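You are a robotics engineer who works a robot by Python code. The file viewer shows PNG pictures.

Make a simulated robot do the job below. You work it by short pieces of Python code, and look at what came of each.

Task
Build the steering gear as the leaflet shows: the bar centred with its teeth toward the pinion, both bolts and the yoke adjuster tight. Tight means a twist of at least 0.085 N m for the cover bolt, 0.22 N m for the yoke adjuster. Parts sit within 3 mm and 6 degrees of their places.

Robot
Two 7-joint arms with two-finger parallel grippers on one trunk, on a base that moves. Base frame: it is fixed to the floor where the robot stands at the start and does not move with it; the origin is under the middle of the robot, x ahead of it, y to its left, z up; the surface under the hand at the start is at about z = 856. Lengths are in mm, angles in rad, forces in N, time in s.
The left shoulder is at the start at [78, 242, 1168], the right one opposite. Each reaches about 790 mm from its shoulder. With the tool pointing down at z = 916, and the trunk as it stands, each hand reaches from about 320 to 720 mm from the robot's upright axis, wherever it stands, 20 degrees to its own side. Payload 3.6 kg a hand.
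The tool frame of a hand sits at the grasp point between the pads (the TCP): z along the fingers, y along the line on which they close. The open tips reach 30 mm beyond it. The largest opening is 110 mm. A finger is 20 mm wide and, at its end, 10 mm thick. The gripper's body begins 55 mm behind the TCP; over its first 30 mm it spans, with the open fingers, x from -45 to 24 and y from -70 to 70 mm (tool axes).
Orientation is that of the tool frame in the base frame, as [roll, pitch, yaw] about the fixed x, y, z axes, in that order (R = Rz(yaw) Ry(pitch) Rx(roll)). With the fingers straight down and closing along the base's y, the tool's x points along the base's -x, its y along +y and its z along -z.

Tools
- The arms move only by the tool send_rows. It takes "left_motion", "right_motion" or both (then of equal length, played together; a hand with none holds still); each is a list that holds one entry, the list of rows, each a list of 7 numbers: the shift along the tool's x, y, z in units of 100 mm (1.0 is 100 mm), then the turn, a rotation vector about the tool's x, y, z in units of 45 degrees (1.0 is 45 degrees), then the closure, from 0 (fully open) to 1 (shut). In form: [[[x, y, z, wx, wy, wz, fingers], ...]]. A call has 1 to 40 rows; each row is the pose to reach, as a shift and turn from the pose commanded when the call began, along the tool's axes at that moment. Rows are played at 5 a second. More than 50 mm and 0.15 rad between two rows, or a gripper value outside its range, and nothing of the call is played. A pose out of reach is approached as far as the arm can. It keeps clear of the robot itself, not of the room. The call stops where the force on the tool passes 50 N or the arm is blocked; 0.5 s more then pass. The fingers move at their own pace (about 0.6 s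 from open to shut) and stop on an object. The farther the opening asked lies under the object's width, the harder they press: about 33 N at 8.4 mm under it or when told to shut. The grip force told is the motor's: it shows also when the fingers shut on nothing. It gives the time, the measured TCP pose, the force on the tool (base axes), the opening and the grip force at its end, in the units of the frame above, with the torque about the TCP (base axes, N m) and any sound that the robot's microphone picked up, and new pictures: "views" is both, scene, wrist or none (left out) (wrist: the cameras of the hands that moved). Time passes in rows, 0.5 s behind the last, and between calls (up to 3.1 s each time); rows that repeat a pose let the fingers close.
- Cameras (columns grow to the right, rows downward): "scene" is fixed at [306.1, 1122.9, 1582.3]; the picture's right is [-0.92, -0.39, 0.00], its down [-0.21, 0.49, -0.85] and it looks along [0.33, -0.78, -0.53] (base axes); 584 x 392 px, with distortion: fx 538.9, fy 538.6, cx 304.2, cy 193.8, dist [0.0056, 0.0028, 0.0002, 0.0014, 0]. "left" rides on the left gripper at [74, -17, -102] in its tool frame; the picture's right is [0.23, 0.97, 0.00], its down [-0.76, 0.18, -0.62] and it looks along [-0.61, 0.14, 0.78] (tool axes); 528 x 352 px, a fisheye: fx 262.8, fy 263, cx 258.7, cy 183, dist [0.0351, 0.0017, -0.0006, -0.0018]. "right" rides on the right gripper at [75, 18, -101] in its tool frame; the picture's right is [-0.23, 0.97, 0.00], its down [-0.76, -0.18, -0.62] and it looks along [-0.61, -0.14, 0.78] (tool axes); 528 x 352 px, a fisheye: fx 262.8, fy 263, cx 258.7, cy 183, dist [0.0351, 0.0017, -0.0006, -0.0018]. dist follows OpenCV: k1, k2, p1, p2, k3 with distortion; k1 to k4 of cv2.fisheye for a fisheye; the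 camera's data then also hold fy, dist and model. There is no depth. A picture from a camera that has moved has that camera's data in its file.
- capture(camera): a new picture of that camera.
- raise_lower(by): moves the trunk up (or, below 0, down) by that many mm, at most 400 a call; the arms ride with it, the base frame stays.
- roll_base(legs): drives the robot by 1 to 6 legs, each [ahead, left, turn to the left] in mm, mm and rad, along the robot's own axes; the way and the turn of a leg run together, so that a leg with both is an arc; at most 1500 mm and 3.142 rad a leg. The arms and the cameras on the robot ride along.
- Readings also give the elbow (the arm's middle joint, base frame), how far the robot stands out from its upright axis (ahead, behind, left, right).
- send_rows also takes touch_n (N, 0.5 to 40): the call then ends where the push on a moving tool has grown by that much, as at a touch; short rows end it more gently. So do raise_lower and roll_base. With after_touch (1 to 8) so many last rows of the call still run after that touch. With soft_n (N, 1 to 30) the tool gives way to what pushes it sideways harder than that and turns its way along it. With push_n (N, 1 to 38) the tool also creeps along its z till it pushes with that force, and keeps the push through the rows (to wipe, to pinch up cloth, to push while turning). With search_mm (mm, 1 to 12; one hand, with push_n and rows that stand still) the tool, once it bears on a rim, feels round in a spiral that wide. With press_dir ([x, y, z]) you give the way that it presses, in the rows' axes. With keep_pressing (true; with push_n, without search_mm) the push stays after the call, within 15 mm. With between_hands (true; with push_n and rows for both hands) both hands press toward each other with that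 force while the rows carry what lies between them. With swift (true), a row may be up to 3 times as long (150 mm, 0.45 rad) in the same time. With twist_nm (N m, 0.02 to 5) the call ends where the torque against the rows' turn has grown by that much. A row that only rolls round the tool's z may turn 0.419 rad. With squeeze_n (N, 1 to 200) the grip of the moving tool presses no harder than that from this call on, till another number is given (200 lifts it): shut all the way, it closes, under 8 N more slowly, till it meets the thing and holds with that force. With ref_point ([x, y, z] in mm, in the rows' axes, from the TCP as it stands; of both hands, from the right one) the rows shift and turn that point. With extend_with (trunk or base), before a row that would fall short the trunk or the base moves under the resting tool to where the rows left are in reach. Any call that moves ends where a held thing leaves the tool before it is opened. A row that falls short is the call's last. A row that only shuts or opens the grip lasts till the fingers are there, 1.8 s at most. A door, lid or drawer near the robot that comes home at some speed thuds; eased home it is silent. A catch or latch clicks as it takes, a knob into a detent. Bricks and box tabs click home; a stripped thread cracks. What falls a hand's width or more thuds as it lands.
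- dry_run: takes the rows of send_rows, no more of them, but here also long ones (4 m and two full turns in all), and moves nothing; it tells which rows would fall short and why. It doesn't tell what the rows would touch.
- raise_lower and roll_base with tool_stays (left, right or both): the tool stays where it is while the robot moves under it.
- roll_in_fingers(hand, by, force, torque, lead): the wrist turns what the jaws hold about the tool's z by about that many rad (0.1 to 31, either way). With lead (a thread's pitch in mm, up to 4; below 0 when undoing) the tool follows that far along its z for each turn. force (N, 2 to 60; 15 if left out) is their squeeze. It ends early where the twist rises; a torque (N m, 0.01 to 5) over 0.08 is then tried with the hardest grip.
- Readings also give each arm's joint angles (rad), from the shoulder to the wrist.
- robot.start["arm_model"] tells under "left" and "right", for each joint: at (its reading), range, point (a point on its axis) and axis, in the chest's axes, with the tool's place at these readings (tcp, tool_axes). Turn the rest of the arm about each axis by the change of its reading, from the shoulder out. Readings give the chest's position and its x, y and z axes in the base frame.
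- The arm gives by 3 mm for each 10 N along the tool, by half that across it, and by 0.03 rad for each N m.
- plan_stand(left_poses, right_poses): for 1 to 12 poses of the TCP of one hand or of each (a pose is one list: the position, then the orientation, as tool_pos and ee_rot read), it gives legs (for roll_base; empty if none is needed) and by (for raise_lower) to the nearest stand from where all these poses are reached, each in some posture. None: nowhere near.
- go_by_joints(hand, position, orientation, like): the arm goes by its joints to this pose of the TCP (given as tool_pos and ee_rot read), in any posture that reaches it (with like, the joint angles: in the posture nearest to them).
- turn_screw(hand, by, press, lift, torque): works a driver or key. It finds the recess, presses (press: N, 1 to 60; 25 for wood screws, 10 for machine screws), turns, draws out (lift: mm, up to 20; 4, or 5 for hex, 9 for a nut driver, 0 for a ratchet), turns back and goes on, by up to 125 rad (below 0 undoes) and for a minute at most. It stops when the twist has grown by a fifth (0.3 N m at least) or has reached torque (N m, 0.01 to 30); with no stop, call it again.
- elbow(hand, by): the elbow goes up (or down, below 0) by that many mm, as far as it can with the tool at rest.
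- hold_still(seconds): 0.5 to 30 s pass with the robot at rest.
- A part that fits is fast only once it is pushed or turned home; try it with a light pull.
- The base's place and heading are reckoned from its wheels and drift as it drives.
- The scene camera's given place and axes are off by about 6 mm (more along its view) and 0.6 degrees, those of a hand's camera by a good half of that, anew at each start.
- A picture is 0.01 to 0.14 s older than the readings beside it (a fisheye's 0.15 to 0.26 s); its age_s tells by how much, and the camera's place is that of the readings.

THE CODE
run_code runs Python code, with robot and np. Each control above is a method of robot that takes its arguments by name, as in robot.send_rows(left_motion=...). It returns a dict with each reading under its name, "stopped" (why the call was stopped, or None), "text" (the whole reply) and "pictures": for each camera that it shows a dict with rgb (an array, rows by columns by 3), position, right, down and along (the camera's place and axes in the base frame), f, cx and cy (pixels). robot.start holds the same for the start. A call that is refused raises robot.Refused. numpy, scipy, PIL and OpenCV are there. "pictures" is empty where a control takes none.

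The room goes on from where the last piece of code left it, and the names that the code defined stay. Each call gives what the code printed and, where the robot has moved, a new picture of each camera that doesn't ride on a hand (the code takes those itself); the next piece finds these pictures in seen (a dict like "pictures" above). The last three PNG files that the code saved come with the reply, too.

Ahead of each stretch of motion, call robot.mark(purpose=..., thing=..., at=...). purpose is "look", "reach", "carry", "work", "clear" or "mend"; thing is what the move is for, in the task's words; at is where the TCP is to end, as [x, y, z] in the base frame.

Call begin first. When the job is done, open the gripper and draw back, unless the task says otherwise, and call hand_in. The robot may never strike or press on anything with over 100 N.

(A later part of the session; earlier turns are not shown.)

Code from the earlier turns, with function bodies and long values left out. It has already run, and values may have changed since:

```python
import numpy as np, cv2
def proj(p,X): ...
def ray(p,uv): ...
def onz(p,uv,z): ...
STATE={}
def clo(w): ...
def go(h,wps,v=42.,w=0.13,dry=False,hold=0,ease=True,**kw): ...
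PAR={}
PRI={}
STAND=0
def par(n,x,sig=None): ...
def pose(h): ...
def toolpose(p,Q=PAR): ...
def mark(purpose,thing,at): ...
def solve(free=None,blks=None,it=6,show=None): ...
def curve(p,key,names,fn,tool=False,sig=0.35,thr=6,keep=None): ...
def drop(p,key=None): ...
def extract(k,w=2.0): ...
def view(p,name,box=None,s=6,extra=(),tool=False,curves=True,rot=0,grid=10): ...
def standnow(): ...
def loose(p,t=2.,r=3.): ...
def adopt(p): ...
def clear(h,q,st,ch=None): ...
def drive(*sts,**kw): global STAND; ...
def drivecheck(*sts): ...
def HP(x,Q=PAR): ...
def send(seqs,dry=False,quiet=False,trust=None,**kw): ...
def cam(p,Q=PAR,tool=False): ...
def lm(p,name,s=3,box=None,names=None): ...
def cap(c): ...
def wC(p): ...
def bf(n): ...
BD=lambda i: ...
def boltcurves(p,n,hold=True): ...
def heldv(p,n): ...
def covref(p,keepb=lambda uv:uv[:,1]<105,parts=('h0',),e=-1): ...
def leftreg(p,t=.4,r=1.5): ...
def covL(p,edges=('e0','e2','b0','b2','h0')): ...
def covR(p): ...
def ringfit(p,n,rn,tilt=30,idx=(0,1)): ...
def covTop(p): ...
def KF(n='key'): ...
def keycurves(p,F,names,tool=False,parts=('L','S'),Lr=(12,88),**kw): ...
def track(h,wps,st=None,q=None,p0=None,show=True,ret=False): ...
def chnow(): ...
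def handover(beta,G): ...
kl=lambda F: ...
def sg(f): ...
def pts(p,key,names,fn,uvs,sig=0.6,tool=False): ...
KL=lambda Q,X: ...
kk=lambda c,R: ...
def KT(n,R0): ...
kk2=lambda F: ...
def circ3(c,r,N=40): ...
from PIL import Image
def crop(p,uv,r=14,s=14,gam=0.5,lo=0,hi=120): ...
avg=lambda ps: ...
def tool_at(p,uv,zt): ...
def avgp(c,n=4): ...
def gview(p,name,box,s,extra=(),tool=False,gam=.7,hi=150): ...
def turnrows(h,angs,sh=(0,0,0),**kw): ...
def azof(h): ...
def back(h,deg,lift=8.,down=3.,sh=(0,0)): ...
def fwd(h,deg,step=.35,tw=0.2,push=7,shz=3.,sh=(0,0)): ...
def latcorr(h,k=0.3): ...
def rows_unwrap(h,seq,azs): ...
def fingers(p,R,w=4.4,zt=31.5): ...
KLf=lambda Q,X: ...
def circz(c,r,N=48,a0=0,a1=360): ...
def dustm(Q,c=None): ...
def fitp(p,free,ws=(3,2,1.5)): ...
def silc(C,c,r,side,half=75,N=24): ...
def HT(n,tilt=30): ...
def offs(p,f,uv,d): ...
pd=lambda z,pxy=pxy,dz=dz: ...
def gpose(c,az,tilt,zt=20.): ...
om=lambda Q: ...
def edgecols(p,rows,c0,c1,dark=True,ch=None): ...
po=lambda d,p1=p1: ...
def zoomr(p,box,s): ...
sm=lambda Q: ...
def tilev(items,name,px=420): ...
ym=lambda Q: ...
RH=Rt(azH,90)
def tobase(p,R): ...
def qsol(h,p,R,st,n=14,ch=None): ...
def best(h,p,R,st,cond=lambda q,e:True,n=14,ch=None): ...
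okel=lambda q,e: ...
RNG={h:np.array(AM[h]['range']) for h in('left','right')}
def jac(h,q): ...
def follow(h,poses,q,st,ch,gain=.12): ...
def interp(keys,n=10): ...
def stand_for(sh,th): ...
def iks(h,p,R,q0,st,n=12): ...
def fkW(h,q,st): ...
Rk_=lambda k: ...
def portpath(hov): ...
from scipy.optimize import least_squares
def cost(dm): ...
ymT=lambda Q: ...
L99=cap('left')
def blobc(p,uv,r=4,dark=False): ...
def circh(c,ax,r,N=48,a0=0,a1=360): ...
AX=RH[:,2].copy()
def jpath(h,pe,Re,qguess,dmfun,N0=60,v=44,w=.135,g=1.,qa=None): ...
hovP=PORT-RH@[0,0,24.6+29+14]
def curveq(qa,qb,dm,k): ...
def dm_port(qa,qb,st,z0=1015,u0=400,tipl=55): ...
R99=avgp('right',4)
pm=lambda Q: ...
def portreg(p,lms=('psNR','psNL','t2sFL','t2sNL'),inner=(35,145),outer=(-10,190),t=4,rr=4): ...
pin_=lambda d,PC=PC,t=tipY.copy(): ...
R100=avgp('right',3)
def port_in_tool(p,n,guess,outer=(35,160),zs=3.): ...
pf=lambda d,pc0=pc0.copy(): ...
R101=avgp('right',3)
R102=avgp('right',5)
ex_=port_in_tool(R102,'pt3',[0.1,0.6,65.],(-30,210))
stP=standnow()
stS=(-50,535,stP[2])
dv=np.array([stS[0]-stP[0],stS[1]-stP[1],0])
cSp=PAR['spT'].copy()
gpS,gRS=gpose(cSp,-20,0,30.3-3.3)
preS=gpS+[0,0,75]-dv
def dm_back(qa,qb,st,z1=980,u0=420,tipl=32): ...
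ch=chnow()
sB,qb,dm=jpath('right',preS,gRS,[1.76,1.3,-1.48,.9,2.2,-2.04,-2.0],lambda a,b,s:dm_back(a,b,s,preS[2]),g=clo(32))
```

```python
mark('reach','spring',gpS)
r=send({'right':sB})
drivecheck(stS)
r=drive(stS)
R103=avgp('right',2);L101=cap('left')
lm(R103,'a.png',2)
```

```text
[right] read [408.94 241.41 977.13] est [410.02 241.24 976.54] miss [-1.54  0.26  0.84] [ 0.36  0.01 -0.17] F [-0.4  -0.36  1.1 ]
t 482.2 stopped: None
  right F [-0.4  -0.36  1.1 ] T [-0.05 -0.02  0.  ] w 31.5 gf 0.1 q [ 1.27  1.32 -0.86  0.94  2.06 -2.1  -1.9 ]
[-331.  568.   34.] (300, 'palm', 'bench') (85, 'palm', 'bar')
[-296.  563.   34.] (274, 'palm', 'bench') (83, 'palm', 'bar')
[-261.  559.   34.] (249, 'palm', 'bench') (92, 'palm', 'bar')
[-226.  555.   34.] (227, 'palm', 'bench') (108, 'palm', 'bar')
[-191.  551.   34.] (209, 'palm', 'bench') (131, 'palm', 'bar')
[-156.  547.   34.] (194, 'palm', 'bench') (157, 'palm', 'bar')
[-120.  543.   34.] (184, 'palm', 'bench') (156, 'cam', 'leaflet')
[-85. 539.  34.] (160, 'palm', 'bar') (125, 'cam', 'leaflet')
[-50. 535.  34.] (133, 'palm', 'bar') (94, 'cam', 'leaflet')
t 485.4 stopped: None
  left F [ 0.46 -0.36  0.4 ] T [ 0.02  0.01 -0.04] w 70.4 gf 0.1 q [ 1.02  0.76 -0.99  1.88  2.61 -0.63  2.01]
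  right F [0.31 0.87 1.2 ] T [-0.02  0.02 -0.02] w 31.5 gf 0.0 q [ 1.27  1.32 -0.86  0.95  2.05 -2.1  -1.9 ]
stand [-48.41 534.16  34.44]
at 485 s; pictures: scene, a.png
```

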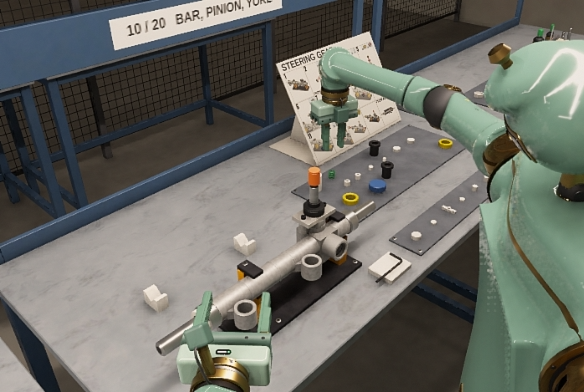

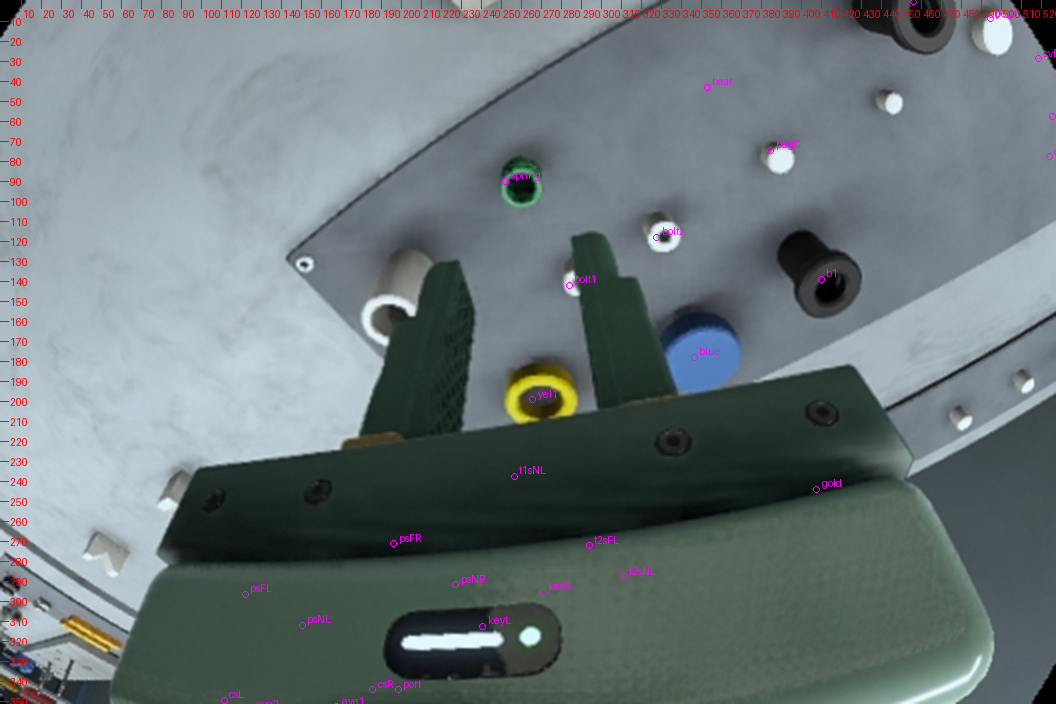

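```python
p=R103;e='e%d'%p['id'];d='d%d'%STAND
print(PAR['rb1'],PAR['ryel1'],PAR['rpegA'],PAR['pegC'],PAR['pegA'])
pts(p,'reg',[],lambda Q:[Q['pegC'],Q['b1'],Q['yel1'],Q['pegA']],[(389.5,79),(414,141.5),(270,199.5),(496,16.5)],1.)
solve([d,e]);print(PAR[d])
curve(p,'b1o',['b1','rb1'],lambda Q,C:silc(C,Q['b1'],Q['rb1'][0],'far',100))
curve(p,'y1o',['yel1','ryel1'],lambda Q,C:circz(Q['yel1'],Q['ryel1'][1]))
fitp(p,[d,e],(2,1.5))
par('spT2',PAR['spT'],[5,5,.3])
curve(p,'sp',['spT2'],lambda Q,C:silc(C,Q['spT2']-[0,0,.7],8.5,'far',90))
curve(p,'spb',['spT2'],lambda Q,C:silc(C,np.r_[Q['spT2'][:2],855.3],8.5,'near',60))
for w in(4,2.5,1.5):
    for k in(('sp'),('spb')): extract((p['id'],k),w)
    solve(['spT2'])
print(PAR['spT2'],PAR['spT'])
view(p,'a.png',(240,70,285,112),16,extra=[circz(PAR['spT2'],6.5)])
view(p,'b.png',(230,60,440,220),4)
```

```text
[16.5  9. ] [20.01 12.63] [10.99] [642.68 101.23 863.46] [655.07 -38.53 863.28]
[ 8.51 10.43  1.03  1.02 -0.18 19.67]
{'d5': array([ 8.74, 10.39,  0.72,  1.15, -0.16, 21.25]), 'e339': array([ 0.01,  0.  ,  0.1 , -0.52, -0.41,  0.08])}
[691.38 208.96 874.22] [691.96 208.61 874.29]
at 485 s; pictures: a.png, b.png
```

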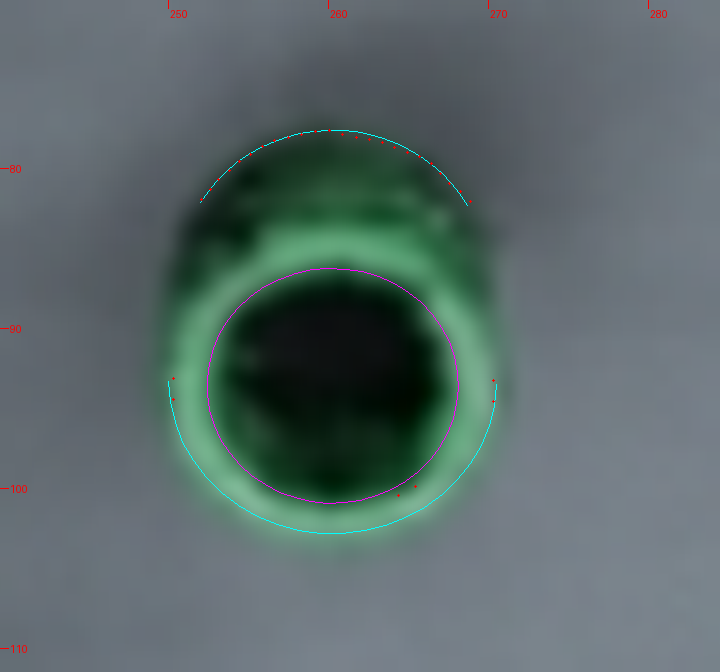

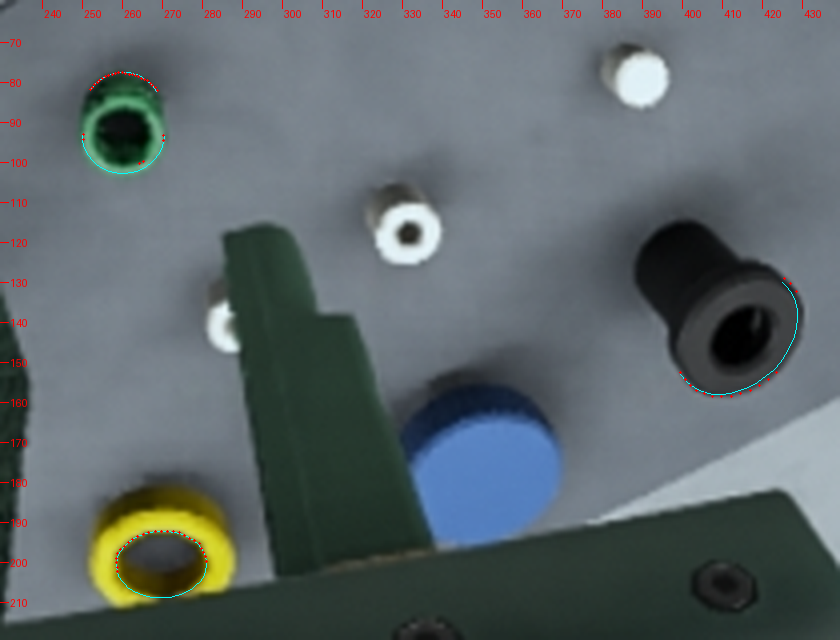

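```python
adopt(R103);cSp=PAR['spT2'].copy()
# extra landmarks from this picture
C=cam(R103,PAR,False)
for n,uv,z in(('hold2',(331.6,117.7),None),):
    print(PAR['bolt2'],onz(C,uv,866.),onz(C,uv,868.))
gpS,gRS=gpose(cSp,-20,0,30.3-3.3)
r=go('right',[(gpS+[0,0,15],gRS,clo(29)),(gpS,gRS,clo(27))],v=22,hold=2,touch_n=4)
R104=avgp('right',3);loose(R104,2,2)
view(R104,'a.png',None,2,extra=[circz(cSp,8.5),circz(PAR['b1'],16.5),circz(PAR['b1'],9),circz(PAR['pegC'],7),circz(PAR['yel1'],20),circz(PAR['b2'],16.5)],curves=False)
view(R104,'b.png',(225,105,295,165),12,extra=[circz(cSp,8.5),circz(cSp,6.5),circz(np.r_[cSp[:2],855.3],8.5)],curves=False)
```

```text
[636.62 166.5  875.8 ] [635.86 166.66 866.  ] [636.94 166.68 868.  ]
  [right] read [692.85 209.74 900.83] est [691.82 209.2  901.1 ] miss [ 1.48  0.75 -0.39] [-0.11  0.12  0.09] F [-0.14  0.29 -0.18]
t 489.1 stopped: None
  right F [ 0.14 -0.37 -0.8 ] T [-0.   -0.02 -0.02] w 26.8 gf 0.0 q [ 1.1   1.28 -0.87  0.88  1.97 -1.84 -2.06]
at 489 s; pictures: scene, a.png, b.png
```

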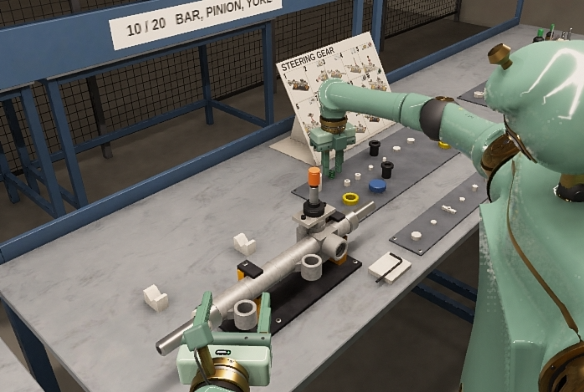

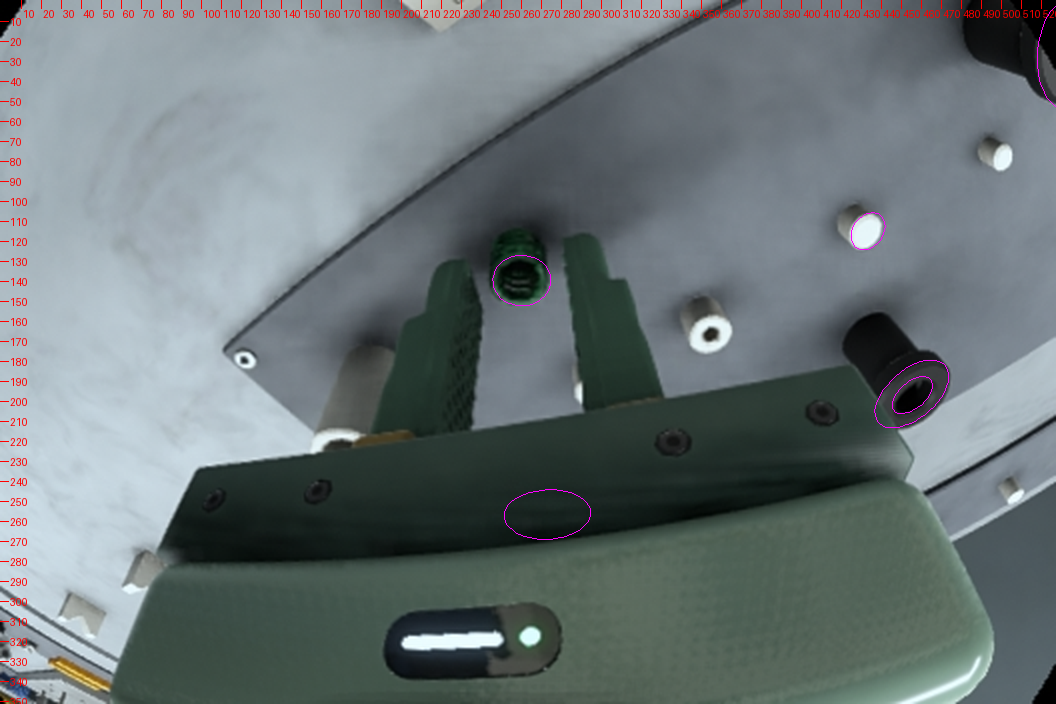

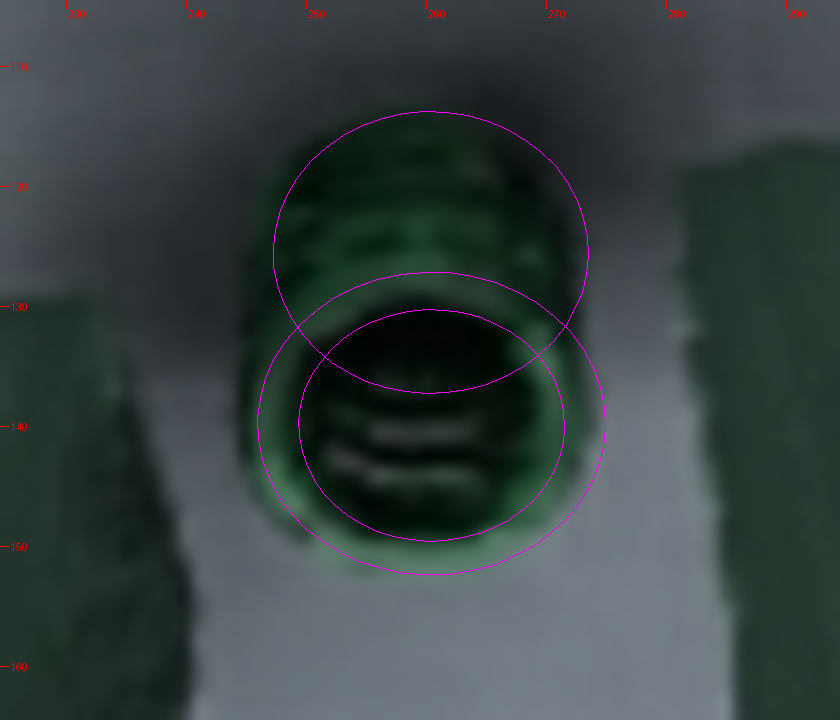

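```python
print(PAR['t1sNL'],PAR['t1sFR'])
p=R104;e='e%d'%p['id'];C3=cam(R103,PAR,False)
a3=[blobc(R103,u,7) for u in[(152.3,131.7),(331.6,117.7),(445,51)]];a4=[blobc(R104,u,r_) for u,r_ in[((122.3,179.3),7),((355,166.5),12),((500.5,77.5),8)]]
par('t1sFL',onz(C3,a3[0],PAR['t1sNL'][2]),[5,5,.7]);par('hold2',onz(C3,a3[1],867.),[5,5,3]);par('pegD',onz(C3,a3[2],863.4),[5,5,1])
ns=['t1sFL','hold2','pegD']
pts(R103,'reg2',ns,lambda Q:[Q[n] for n in ns],a3,.4);pts(R104,'reg2',ns,lambda Q:[Q[n] for n in ns],a4,.4)
pts(R104,'reg',[],lambda Q:[Q['pegC']],[blobc(R104,(432.5,115),11)],.5)
curve(p,'b1o',['b1','rb1'],lambda Q,C:silc(C,Q['b1'],Q['rb1'][0],'far',70))
pts(p,'sp',['spT2'],lambda Q:[Q['spT2']],[(258.9,139.6)],.7)
fitp(p,[e]+ns,(2,1.5))
pr,Rr=toolpose(R104,PAR);print(pr,Rr.T@(PAR['spT2']-pr))
```

```text
[517.83 320.56 856.43] [ 722.24 -208.44  856.43]
{'e342': array([-0.93, -0.64, -0.29,  1.14, -1.28,  1.32]), 't1sFL': array([714.23, 327.45, 856.15]), 'hold2': array([636.28, 166.69, 867.71]), 'pegD': array([643.62,  36.73, 863.23])}
[690.89 208.56 900.81] [ 0.32 -0.55 26.59]
at 489 s; pictures: none, as the robot has not moved
```

```python
adopt(R104);pr,Rr=pose('right');p1=pr+Rr@[0.3,-0.55,-0.3]
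r=send({'right':[(p1,gRS,clo(21)),(p1,gRS,1.),(p1,gRS,1.)]},squeeze_n=14)
R105=avgp('right',2)
par('hSp',[0,0,26.9,0,0],[1,.3,1,20,10]);fSp=HT('hSp',0)
spm=lambda Q:[fSp(Q,0.7,8.5),fSp(Q,0.7,6.5),fSp(Q,19.2,8.5)]
gview(R105,'a.png',(225,105,295,165),10,extra=spm(PAR),tool=True,gam=.6,hi=200)
```

```text
[right] read [692.11 209.98 902.03] est [691.43 209.07 901.2 ] miss [0.77 0.99 0.92] [-0.08  0.17 -0.31] F [0.06 0.3  0.98]
t 490.6 stopped: None
  right F [0.82 0.1  0.7 ] T [ 0.04 -0.    0.  ] w 17.0 gf 13.1 q [ 1.1   1.27 -0.87  0.88  1.97 -1.85 -2.05]
at 491 s; pictures: scene, a.png
```

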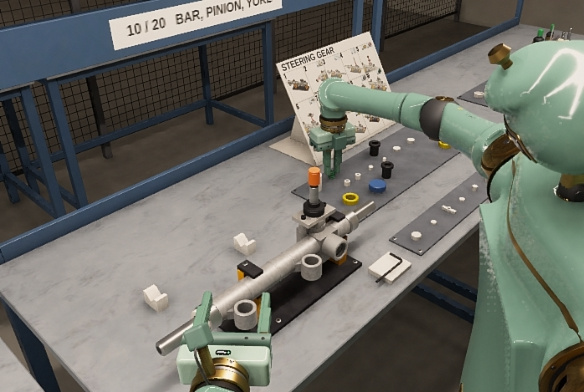

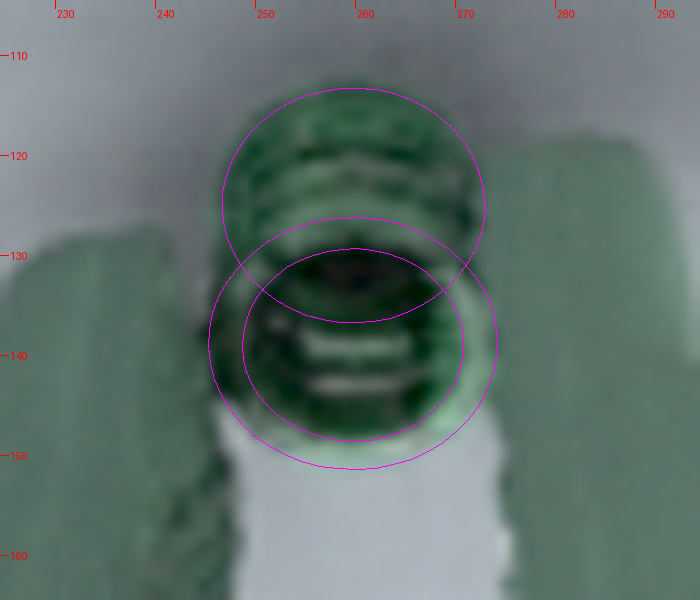

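```python
pr,Rr=pose('right')
mark('carry','spring',hovP)
r=go('right',[(pr+[0,0,30],gRS,1.),(pr+[-15,0,85],gRS,1.)],v=36)
R106=avgp('right',3)
gview(R106,'a.png',(225,105,295,165),10,extra=spm(PAR),tool=True,gam=.7,hi=220)
drivecheck(stP)
```

```text
[right] read [677.34 208.26 986.53] est [676.71 208.83 986.3 ] miss [ 0.88 -0.84  0.33] [-0.19  0.21 -0.31] F [-0.06 -0.13 -0.7 ]
t 491.8 stopped: None
  right F [-0.06 -0.13 -0.7 ] T [-0.03  0.01 -0.01] w 17.0 gf 13.6 q [ 1.22  1.38 -0.83  1.04  2.11 -2.14 -1.82]
[-48. 528.  35.] (135, 'palm', 'bar') (102, 'cam', 'leaflet')
[-83. 533.  35.] (162, 'palm', 'bar') (135, 'cam', 'leaflet')
[-119.  538.   35.] (185, 'palm', 'bench') (168, 'cam', 'leaflet')
[-154.  543.   35.] (195, 'palm', 'bench') (156, 'palm', 'bar')
[-190.  548.   35.] (209, 'palm', 'bench') (131, 'palm', 'bar')
[-225.  553.   35.] (228, 'palm', 'bench') (111, 'palm', 'bar')
[-261.  558.   35.] (250, 'palm', 'bench') (97, 'palm', 'bar')
[-296.  563.   35.] (274, 'palm', 'bench') (92, 'palm', 'bar')
[-331.  568.   34.] (300, 'palm', 'bench') (97, 'palm', 'bar')
at 492 s; pictures: scene, a.png
```

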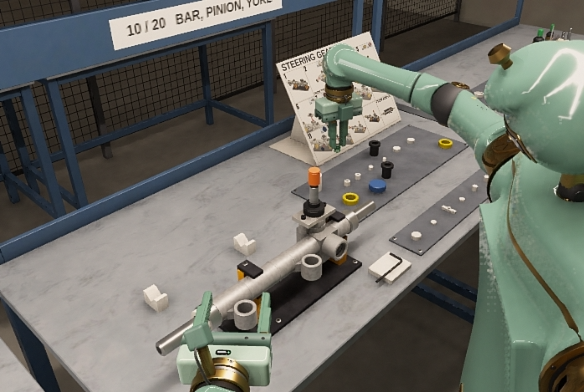

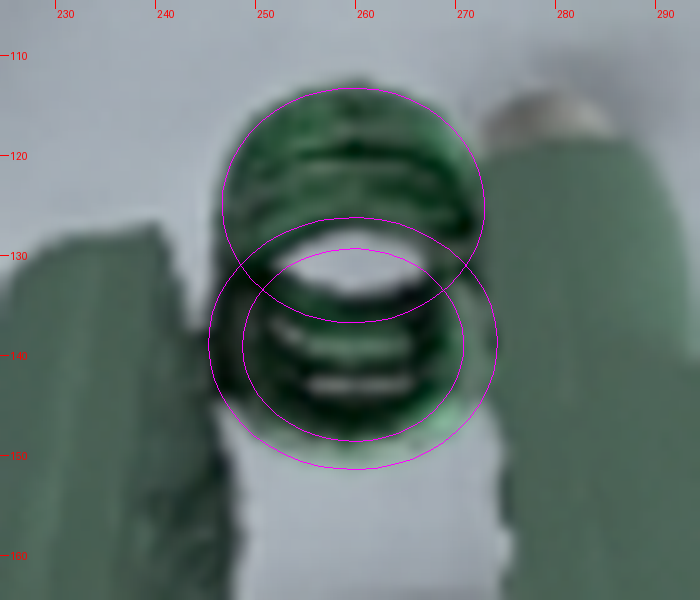

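```python
r=drive(stP)
R107=avgp('right',2);L102=cap('left')
lm(R107,'a.png',2)
```

```text
t 494.5 stopped: None
  left F [-0.77  0.35 -0.3 ] T [-0.03 -0.02  0.01] w 70.4 gf 0.1 q [ 1.02  0.76 -0.99  1.88  2.61 -0.63  2.01]
  right F [-0.32 -1.41 -0.3 ] T [-0.02 -0.01 -0.04] w 17.0 gf 12.8 q [ 1.21  1.39 -0.83  1.06  2.11 -2.12 -1.82]
stand [-329.52  572.45   34.01]
at 494 s; pictures: scene, a.png
```

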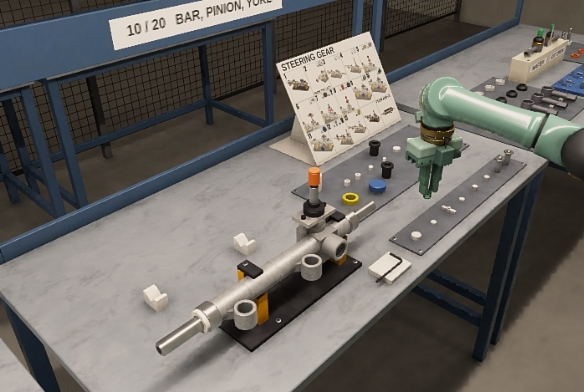

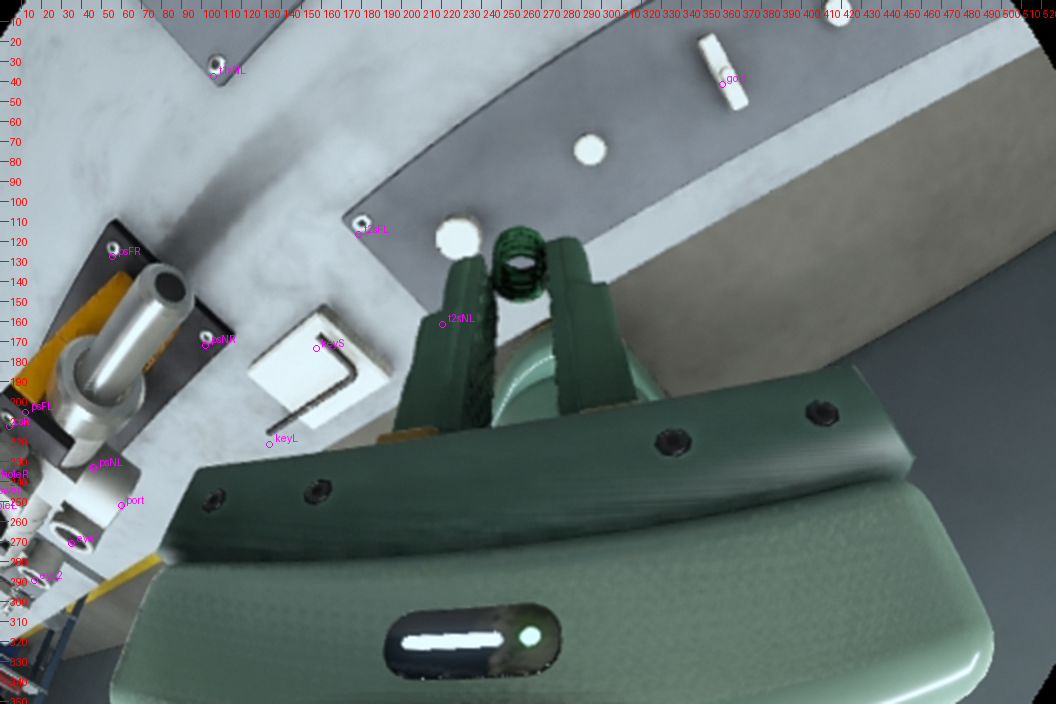

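```python
def rereg(p,ob,pl=None,rad=5):
    d='d%d'%STAND;e='e%d'%p['id'];uvs=[blobc(p,u,rad) for u in ob.values()]
    pts(p,'reg',[],lambda Q,ns=list(ob):[Q[n] for n in ns],uvs,0.6);fr=[d,e]
    if pl is not None:
        # left picture: track patches from the reference L99
        g=lambda q:cv2.cvtColor(q['rgb'],cv2.COLOR_RGB2GRAY)
        X=np.array([PAR['eye2'],PAR['eye1'],PAR['portC'],PAR['csL']]);u0=proj(cam(L99,PAR,False),X).astype(np.float32)
        u1,st_,_=cv2.calcOpticalFlowPyrLK(g(L99),g(pl),u0,None,winSize=(21,21),maxLevel=3);print((u1-u0).round(1).tolist())
        pts(pl,'reg',[],lambda Q:X,u1,.7);fr.append('e%d'%pl['id'])
    solve(fr);print(PAR[d],PAR[e],standnow(),(np.array(uvs)-proj(cam(p,PAR,False),np.array([PAR[n] for n in ob]))).round(1).tolist())
rereg(R107,{'t1sNL':(108.3,31.7),'t2sFL':(180.5,111.7),'psNR':(103,169),'psFR':(56.3,124)},L102)
ch=chnow();hovS=PAR['portC']-RH@[0,0,65.]
def dm_to(qa,qb,st,z0=990,u0=420,tipl=48):
    ue=fkW('right',qb,st);ue=(ue[0]+tipl*ue[1][:,2])[0]
    def cost(dm):
        r=[dm*2]
        for k in np.linspace(.06,.95,16):
            q=curveq(qa,qb,dm,k);pw,Rw=fkW('right',q,st);tip=pw+tipl*Rw[:,2]
            lim=np.interp(tip[1],[270,400,490,520],[u0,368,368,ue]);zl=np.interp(k,[0,.55,1],[z0,990,946])
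            r.append([max(0,tip[0]-lim)/3,(pw[2]-zl)/15,max(0,pw[1]-528)/10]);r.append(np.maximum(0,.25-np.minimum(q-RNG['right'][:,0],RNG['right'][:,1]-q))*30)
        return np.concatenate(r)
    return least_squares(cost,np.zeros(14)).x
sP,qb,dm=jpath('right',hovS,RH,[0.91,1.13,-1.35,2.04,0.04,-1.89,-0.65],dm_to);print(len(sP),qb.round(2))
for p,R,g in sP[::2]: print(p.round(),(p+47*R[:,2]).round())
r=send({'right':sP+[(hovS+AX*40,RH,1.)]},dry=True)
```

```text
[[-0.20000000298023224, -0.10000000149011612], [-1.5, -0.4000000059604645], [-1.5, -0.699999988079071], [-1.2000000476837158, -0.10000000149011612]]
[ 6.51 14.    1.55  1.47 -0.06 20.23] [-0.16  0.17  0.47  1.07 -0.47  0.74] [-331.58  577.2    33.95] [[0.9, 0.7], [-0.5, -0.6], [-0.5, -0.8], [0.2, 0.3]]
21 [ 0.85  1.14 -1.28  2.03 -0.01 -1.82 -0.7 ]
[386. 240. 987.] [387. 237. 940.]
[386. 240. 990.] [390. 226. 945.]
[384. 243. 991.] [393. 220. 951.]
[382. 253. 992.] [397. 223. 959.]
[377. 274. 992.] [399. 241. 967.]
[367. 307. 990.] [398. 276. 972.]
[350. 351. 984.] [388. 326. 973.]
[331. 398. 975.] [374. 380. 969.]
[318. 443. 966.] [364. 433. 962.]
[321. 487. 954.] [367. 484. 953.]
[336. 522. 945.] [383. 523. 945.]
every row is in reach
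at 494 s; pictures: scene
```

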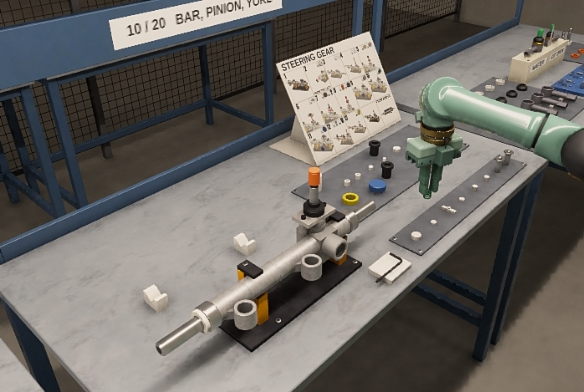

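```python
r=send({'right':sP+[sP[-1]]})
R108=avgp('right',5)
gview(R108,'a.png',(220,75,300,160),11,extra=spm(PAR),tool=True,gam=.7,hi=220)
view(R108,'b.png',None,2,extra=pm(PAR),curves=False)
```

```text
[right] read [338.31 523.81 946.25] est [336.71 522.74 945.51] miss [2.31 1.48 1.04] [-0.03 -0.12  0.16] F [-0.49  0.46  0.1 ]
t 499.2 stopped: None
  right F [-0.49  0.46  0.1 ] T [0.01 0.03 0.02] w 17.0 gf 13.1 q [ 0.87  1.13 -1.31  2.01 -0.01 -1.82 -0.68]
at 499 s; pictures: scene, a.png, b.png
```

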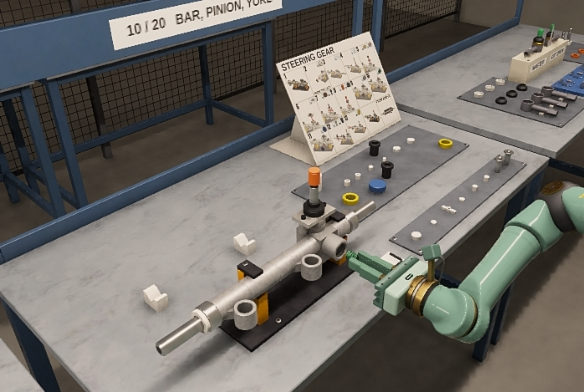

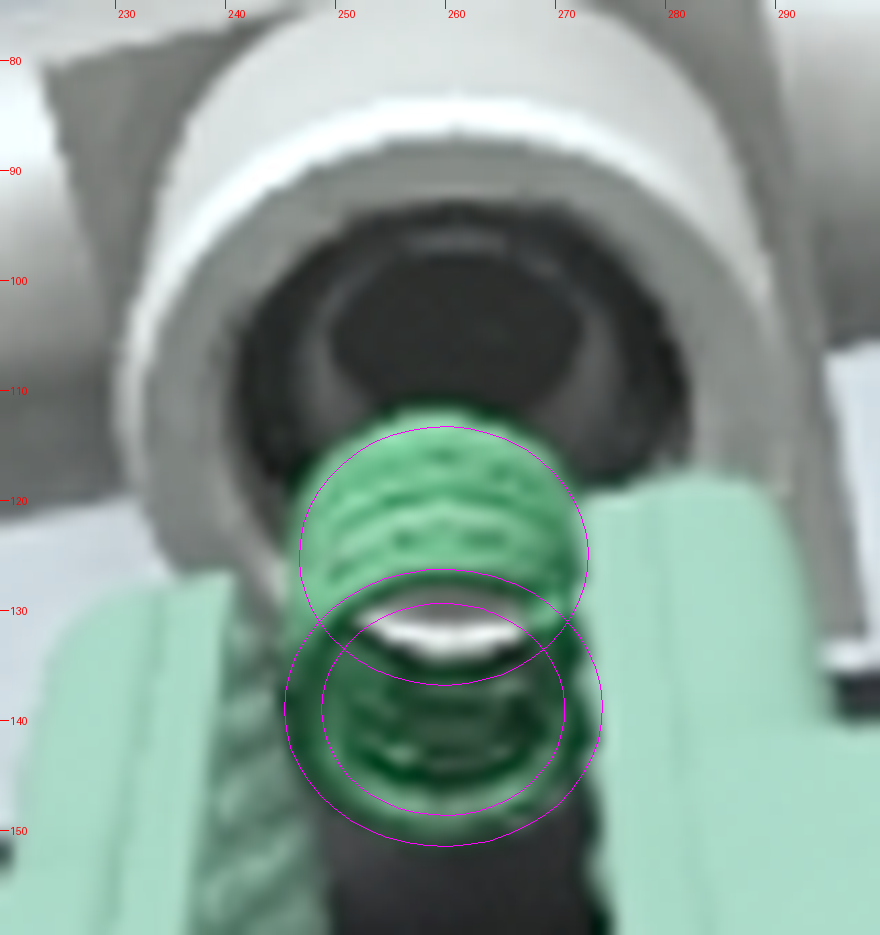

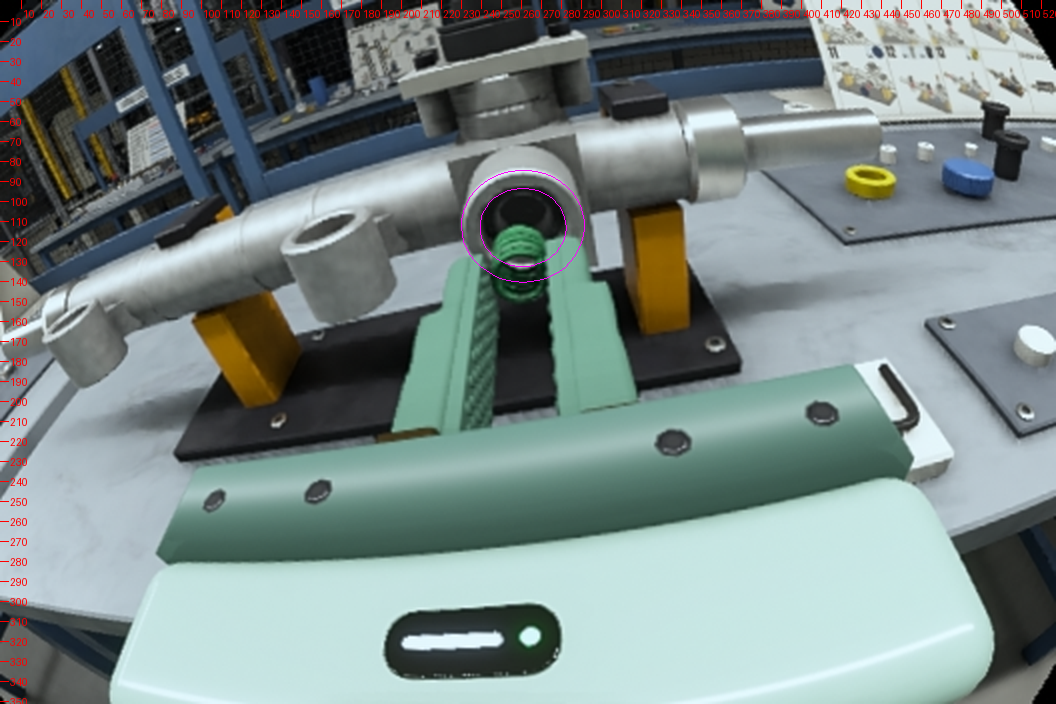

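```python
gray=lambda q:cv2.cvtColor(q['rgb'],cv2.COLOR_RGB2GRAY)
def relpose(ref,p,X,verbose=True):
    """fit e of p so that points X (W, as seen in ref) fall where LK finds them"""
    u0=proj(cam(ref,PAR,False),X).astype(np.float32);ug=proj(cam(p,PAR,False),X).astype(np.float32)
    u1,st_,er=cv2.calcOpticalFlowPyrLK(gray(ref),gray(p),u0,ug.copy(),winSize=(13,13),maxLevel=1,flags=cv2.OPTFLOW_USE_INITIAL_FLOW)
    e='e%d'%p['id'];PRI[e][1][:]=[5,5,5,15,15,15];ok=st_[:,0]>0
    for it in range(3):
        pts(p,'rel',[],lambda Q,X=X[ok]:X,u1[ok],.3);solve([e]);res=np.linalg.norm(proj(cam(p,PAR,False),X)-u1,axis=1);ok=(st_[:,0]>0)&(res<max(.7,2.2*np.median(res)))
    if verbose: print(PAR[e],res.round(1))
C=cam(R99,PAR,False)
def onu(C,uv,du):
    o=C['position'];d=np.ravel(ray(C,uv));return o+d*((HP([du,0,0])-o)@AX)/(d@AX)
FX=np.array([onu(C,(224.5,80.2),-22),onu(C,(287.3,66.3),-22),onu(C,(260,86),-50.6),onu(C,(241,92.7),-50.6),onu(C,(279,92),-50.6),
  PAR['psNR'],PAR['psNL'],PAR['t2sFL'],PAR['t2sNL'],PAR['t1sNL'],onu(C,(202.3,39),-3),onu(C,(293,16.5),-3),onu(C,(178,106),-43),onu(C,(149,119),-43),onu(C,(302,49),-20),onz(C,(369.5,184),859),onz(C,(91,223),859)])
for q in(R102,R108,R100,R101): drop(q)
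for q in(R102,R108,R100,R101):
    relpose(R99,q,FX);pr,Rr=toolpose(q,PAR);print(q['id'],'port in tool',Rr.T@(PAR['portC']-pr),'axis',(Rr.T@AX*1e3).round())
```

```text
[-0.98  0.51  0.97 -2.05  0.75 -0.76] [0.2 0.1 0.5 0.5 0.3 0.2 0.1 0.2 0.2 0.3 0.1 0.2 0.1 0.2 0.3 0.2 0.1]
334 port in tool [-0.69 -0.02 65.31] axis [   1.   -1. 1000.]
[  1.05   0.9   -1.08  -5.01  -2.27 -12.29] [0.2 0.4 0.5 0.9 0.5 0.3 0.1 0.  0.1 0.  1.7 0.2 0.4 0.2 0.5 0.2 0.2]
353 port in tool [ 0.55  0.66 63.26] axis [  -3.  -11. 1000.]
[ -3.53   0.64   0.37   1.8    9.08 -15.49] [ 0.3  1.1  1.3  2.1  0.5 84.8 23.7  4.9  7.3  4.4  0.3  1.   2.   3.   6.1 19.3  0.6]
328 port in tool [ 0.2   0.2  32.48] axis [   9.  -15. 1000.]
[-0.91  1.25  0.09  6.47 -0.85 -2.58] [  0.9   0.8   0.8   2.7   1.7 112.8  32.3   1.3   3.2   1.8   0.4   1.1   3.6   3.    7.6  31.5   0.4]
331 port in tool [ 0.01  0.87 22.93] axis [  -1.   -3. 1000.]
at 499 s; pictures: none, as the robot has not moved
```

```python
adopt(R108);PC=PAR['portC'].copy()
ps_=lambda g,PC=PC:PC-[0,0,.4]-AX*g-RH@[0.45,-0.2,30.3]    # fingertips g mm before the port face
r=send({'right':[(ps_(g),RH,1.) for g in(27,19,13,11.5,11.5)]},touch_n=3)
R109=avgp('right',5)
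gview(R109,'a.png',(225,90,295,160),13,extra=spm(PAR),tool=True,gam=.6,hi=200)
gview(R109,'b.png',(225,90,295,160),13,tool=True,gam=.6,hi=200)
relpose(R99,R109,FX[:5]) if False else None
```

```text
[right] read [358.33 522.25 945.05] est [359.14 522.37 944.42] miss [-0.9  -0.12  0.7 ] [0.32 0.31 0.45] F [ 0.15 -0.69  0.2 ]
t 500.6 stopped: None
  right F [ 0.15 -0.69  0.2 ] T [ 0.01 -0.01 -0.01] w 17.0 gf 13.1 q [ 0.91  1.13 -1.31  1.95 -0.03 -1.72 -0.71]
at 501 s; pictures: scene, a.png, b.png
```

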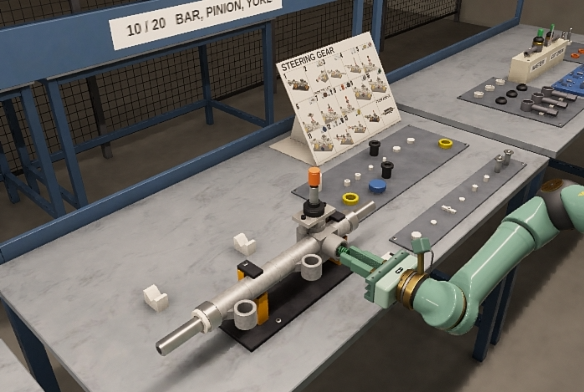

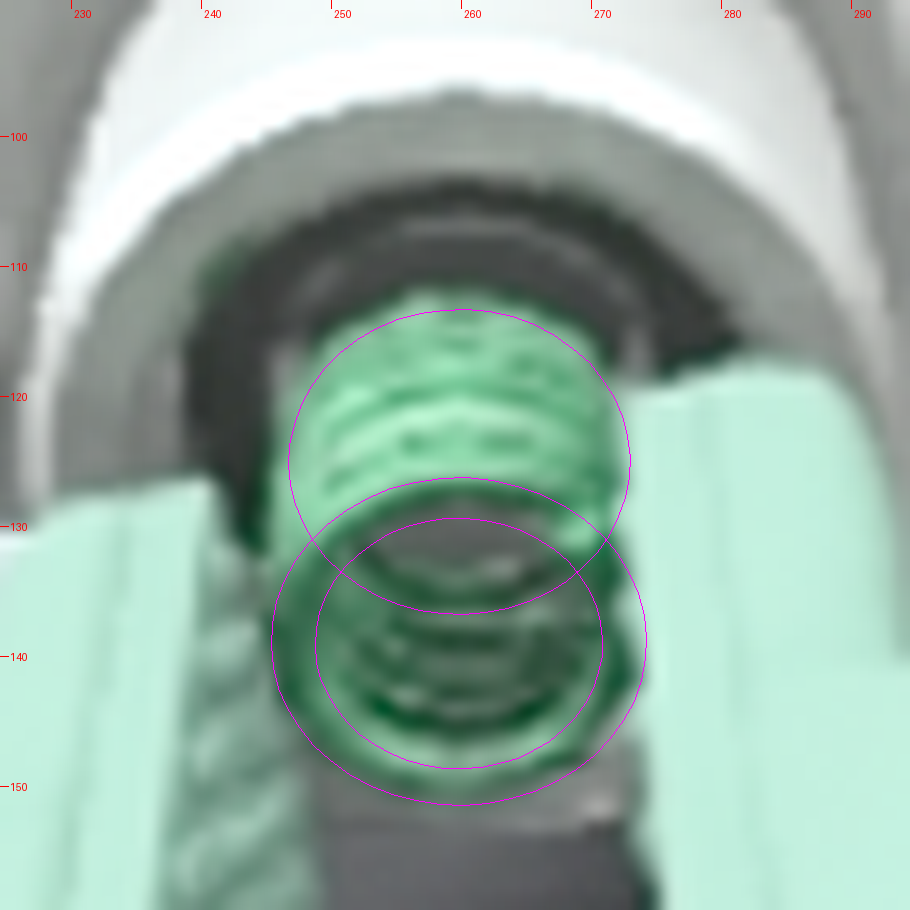

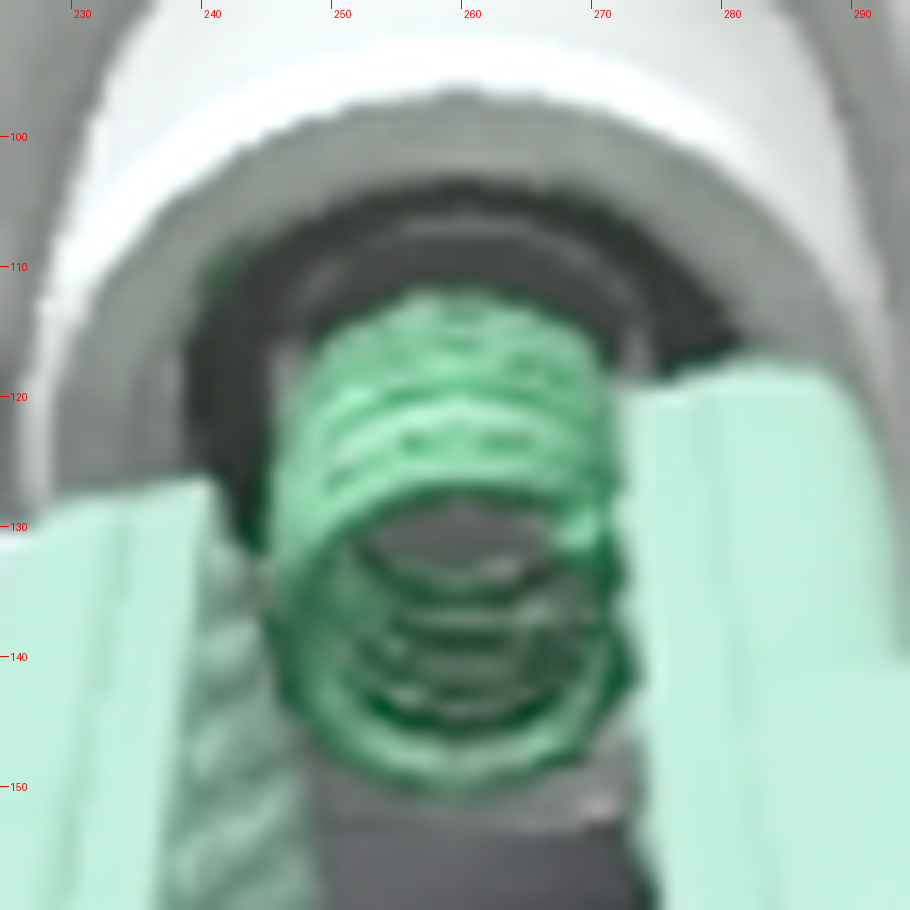

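```python
co=RH@[0.4,0.45,0]
r=send({'right':[(ps_(g)+co,RH,1.) for g in(11,8.5,6,4,2,0,-2,-4,-5)]},touch_n=3)
R110=avgp('right',5)
gview(R110,'a.png',(225,95,295,165),13,extra=spm(PAR),tool=True,gam=.6,hi=200)
ex_=port_in_tool(R110,'pt4',[0.5,0.0,30.],(20,150));PRI['pt4'][1][:]=[.4,.4,3]
fitp(R110,['pt4'],(2.5,2))
```

```text
[right] read [369.58 522.13 947.45] est [369.58 522.07 944.75] miss [-6.15  0.1   2.7 ] [0.3  0.32 0.51] F [-1.83 -0.26 -1.9 ]
t 502.7 stopped: stopped in row 8 (right hand): the force on the tool changed by as much as was asked; the commanded pose now lies on the row's line, as far along as the tool got
  right F [-1.83 -0.26 -1.9 ] T [ 0.01  0.04 -0.03] w 17.0 gf 13.0 q [ 0.93  1.13 -1.31  1.91 -0.04 -1.68 -0.72]
{'pt4': array([ 0.47,  0.14, 29.8 ])}
at 503 s; pictures: scene, a.png
```

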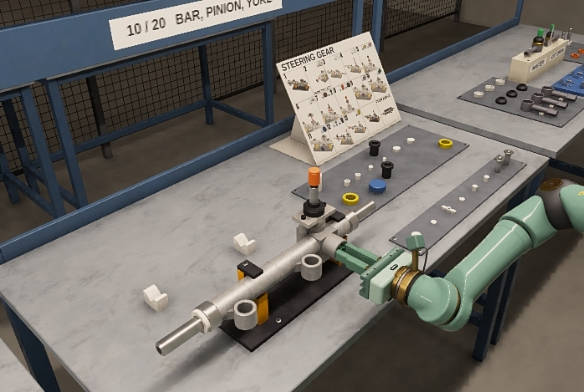

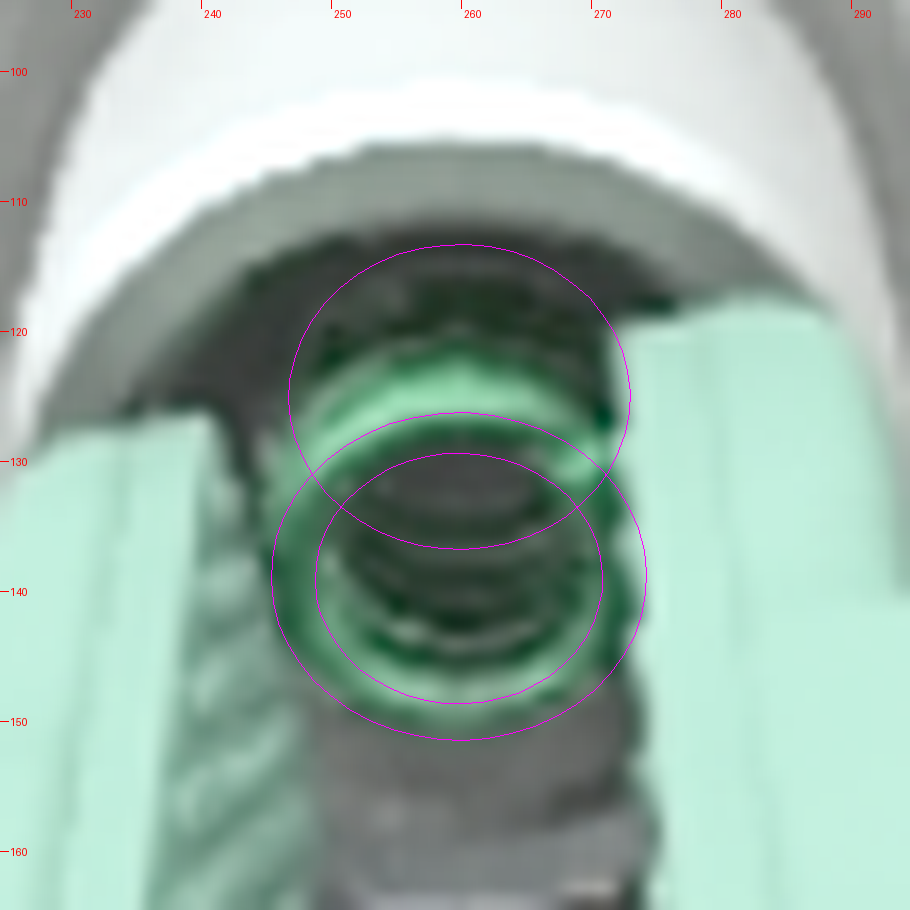

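```python
pc0=pose('right')[0].copy()
pf=lambda d,pc0=pc0.copy():pc0+AX*d
r=send({'right':[(pf(-.6),RH,clo(20.5)),(pf(-.8),RH,clo(23))]},squeeze_n=200)
R111=avgp('right',3)
gview(R111,'a.png',(225,95,295,165),13,extra=spm(PAR),tool=True,gam=.6,hi=200)
```

```text
[right] read [368.34 521.2  946.35] est [368.73 521.98 944.91] miss [-0.46 -0.85  1.6 ] [0.35 0.42 0.45] F [ 0.5   0.08 -0.7 ]
t 503.7 stopped: None
  right F [ 0.5   0.08 -0.7 ] T [-0.03  0.02  0.02] w 23.2 gf 0.2 q [ 0.92  1.13 -1.31  1.92 -0.03 -1.68 -0.72]
  > heard: thud
at 504 s; pictures: scene, a.png
```

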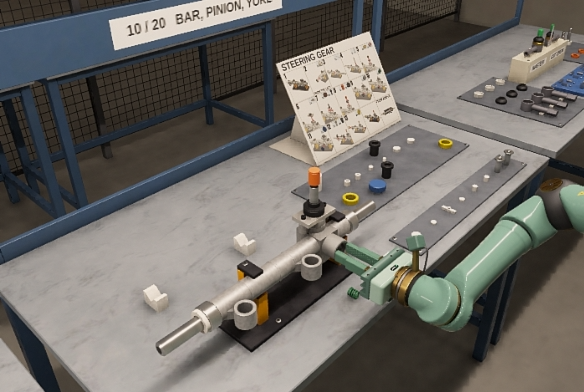

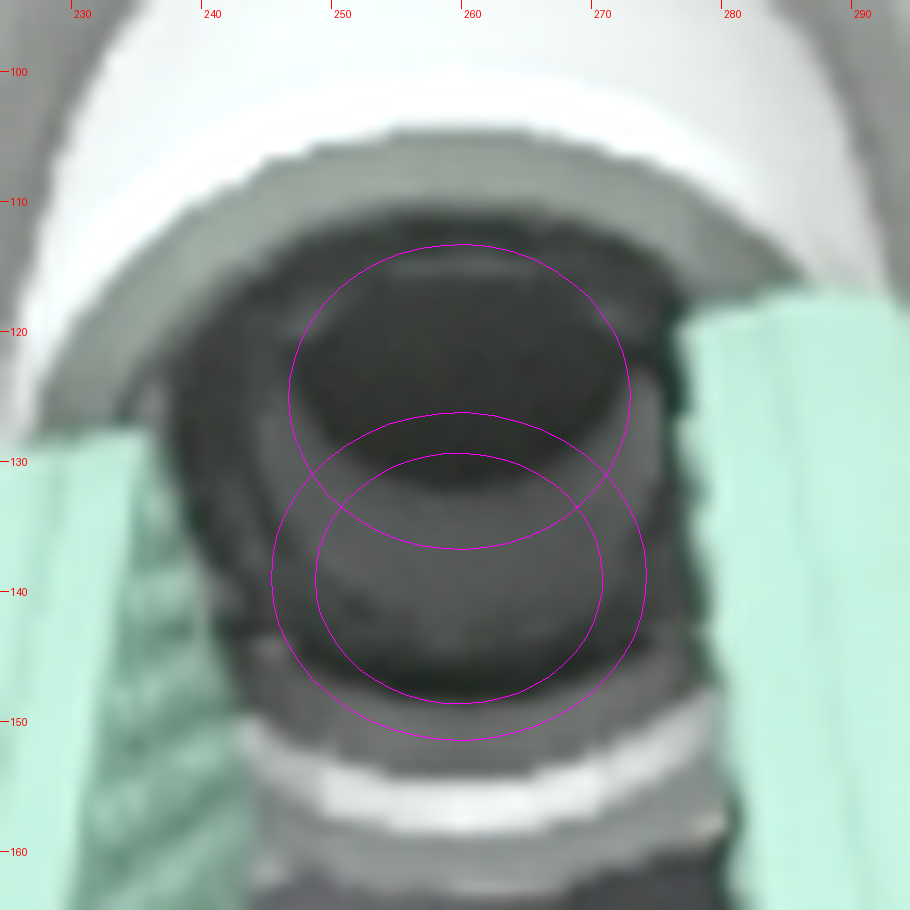

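```python
S26=cap('scene');L103=cap('left');R112=cap('right')
print(seen['scene'].get('age_s'))
Image.fromarray(np.hstack([cv2.resize(p['rgb'][250:340,310:410],None,fx=8,fy=8,interpolation=cv2.INTER_CUBIC) for p in (seen['scene'],S26)])).save('a.png')
view(L103,'b.png',None,2,curves=False);view(S26,'c.png',None,2,curves=False)
```

```text
0.095
at 504 s; pictures: a.png, b.png, c.png
```

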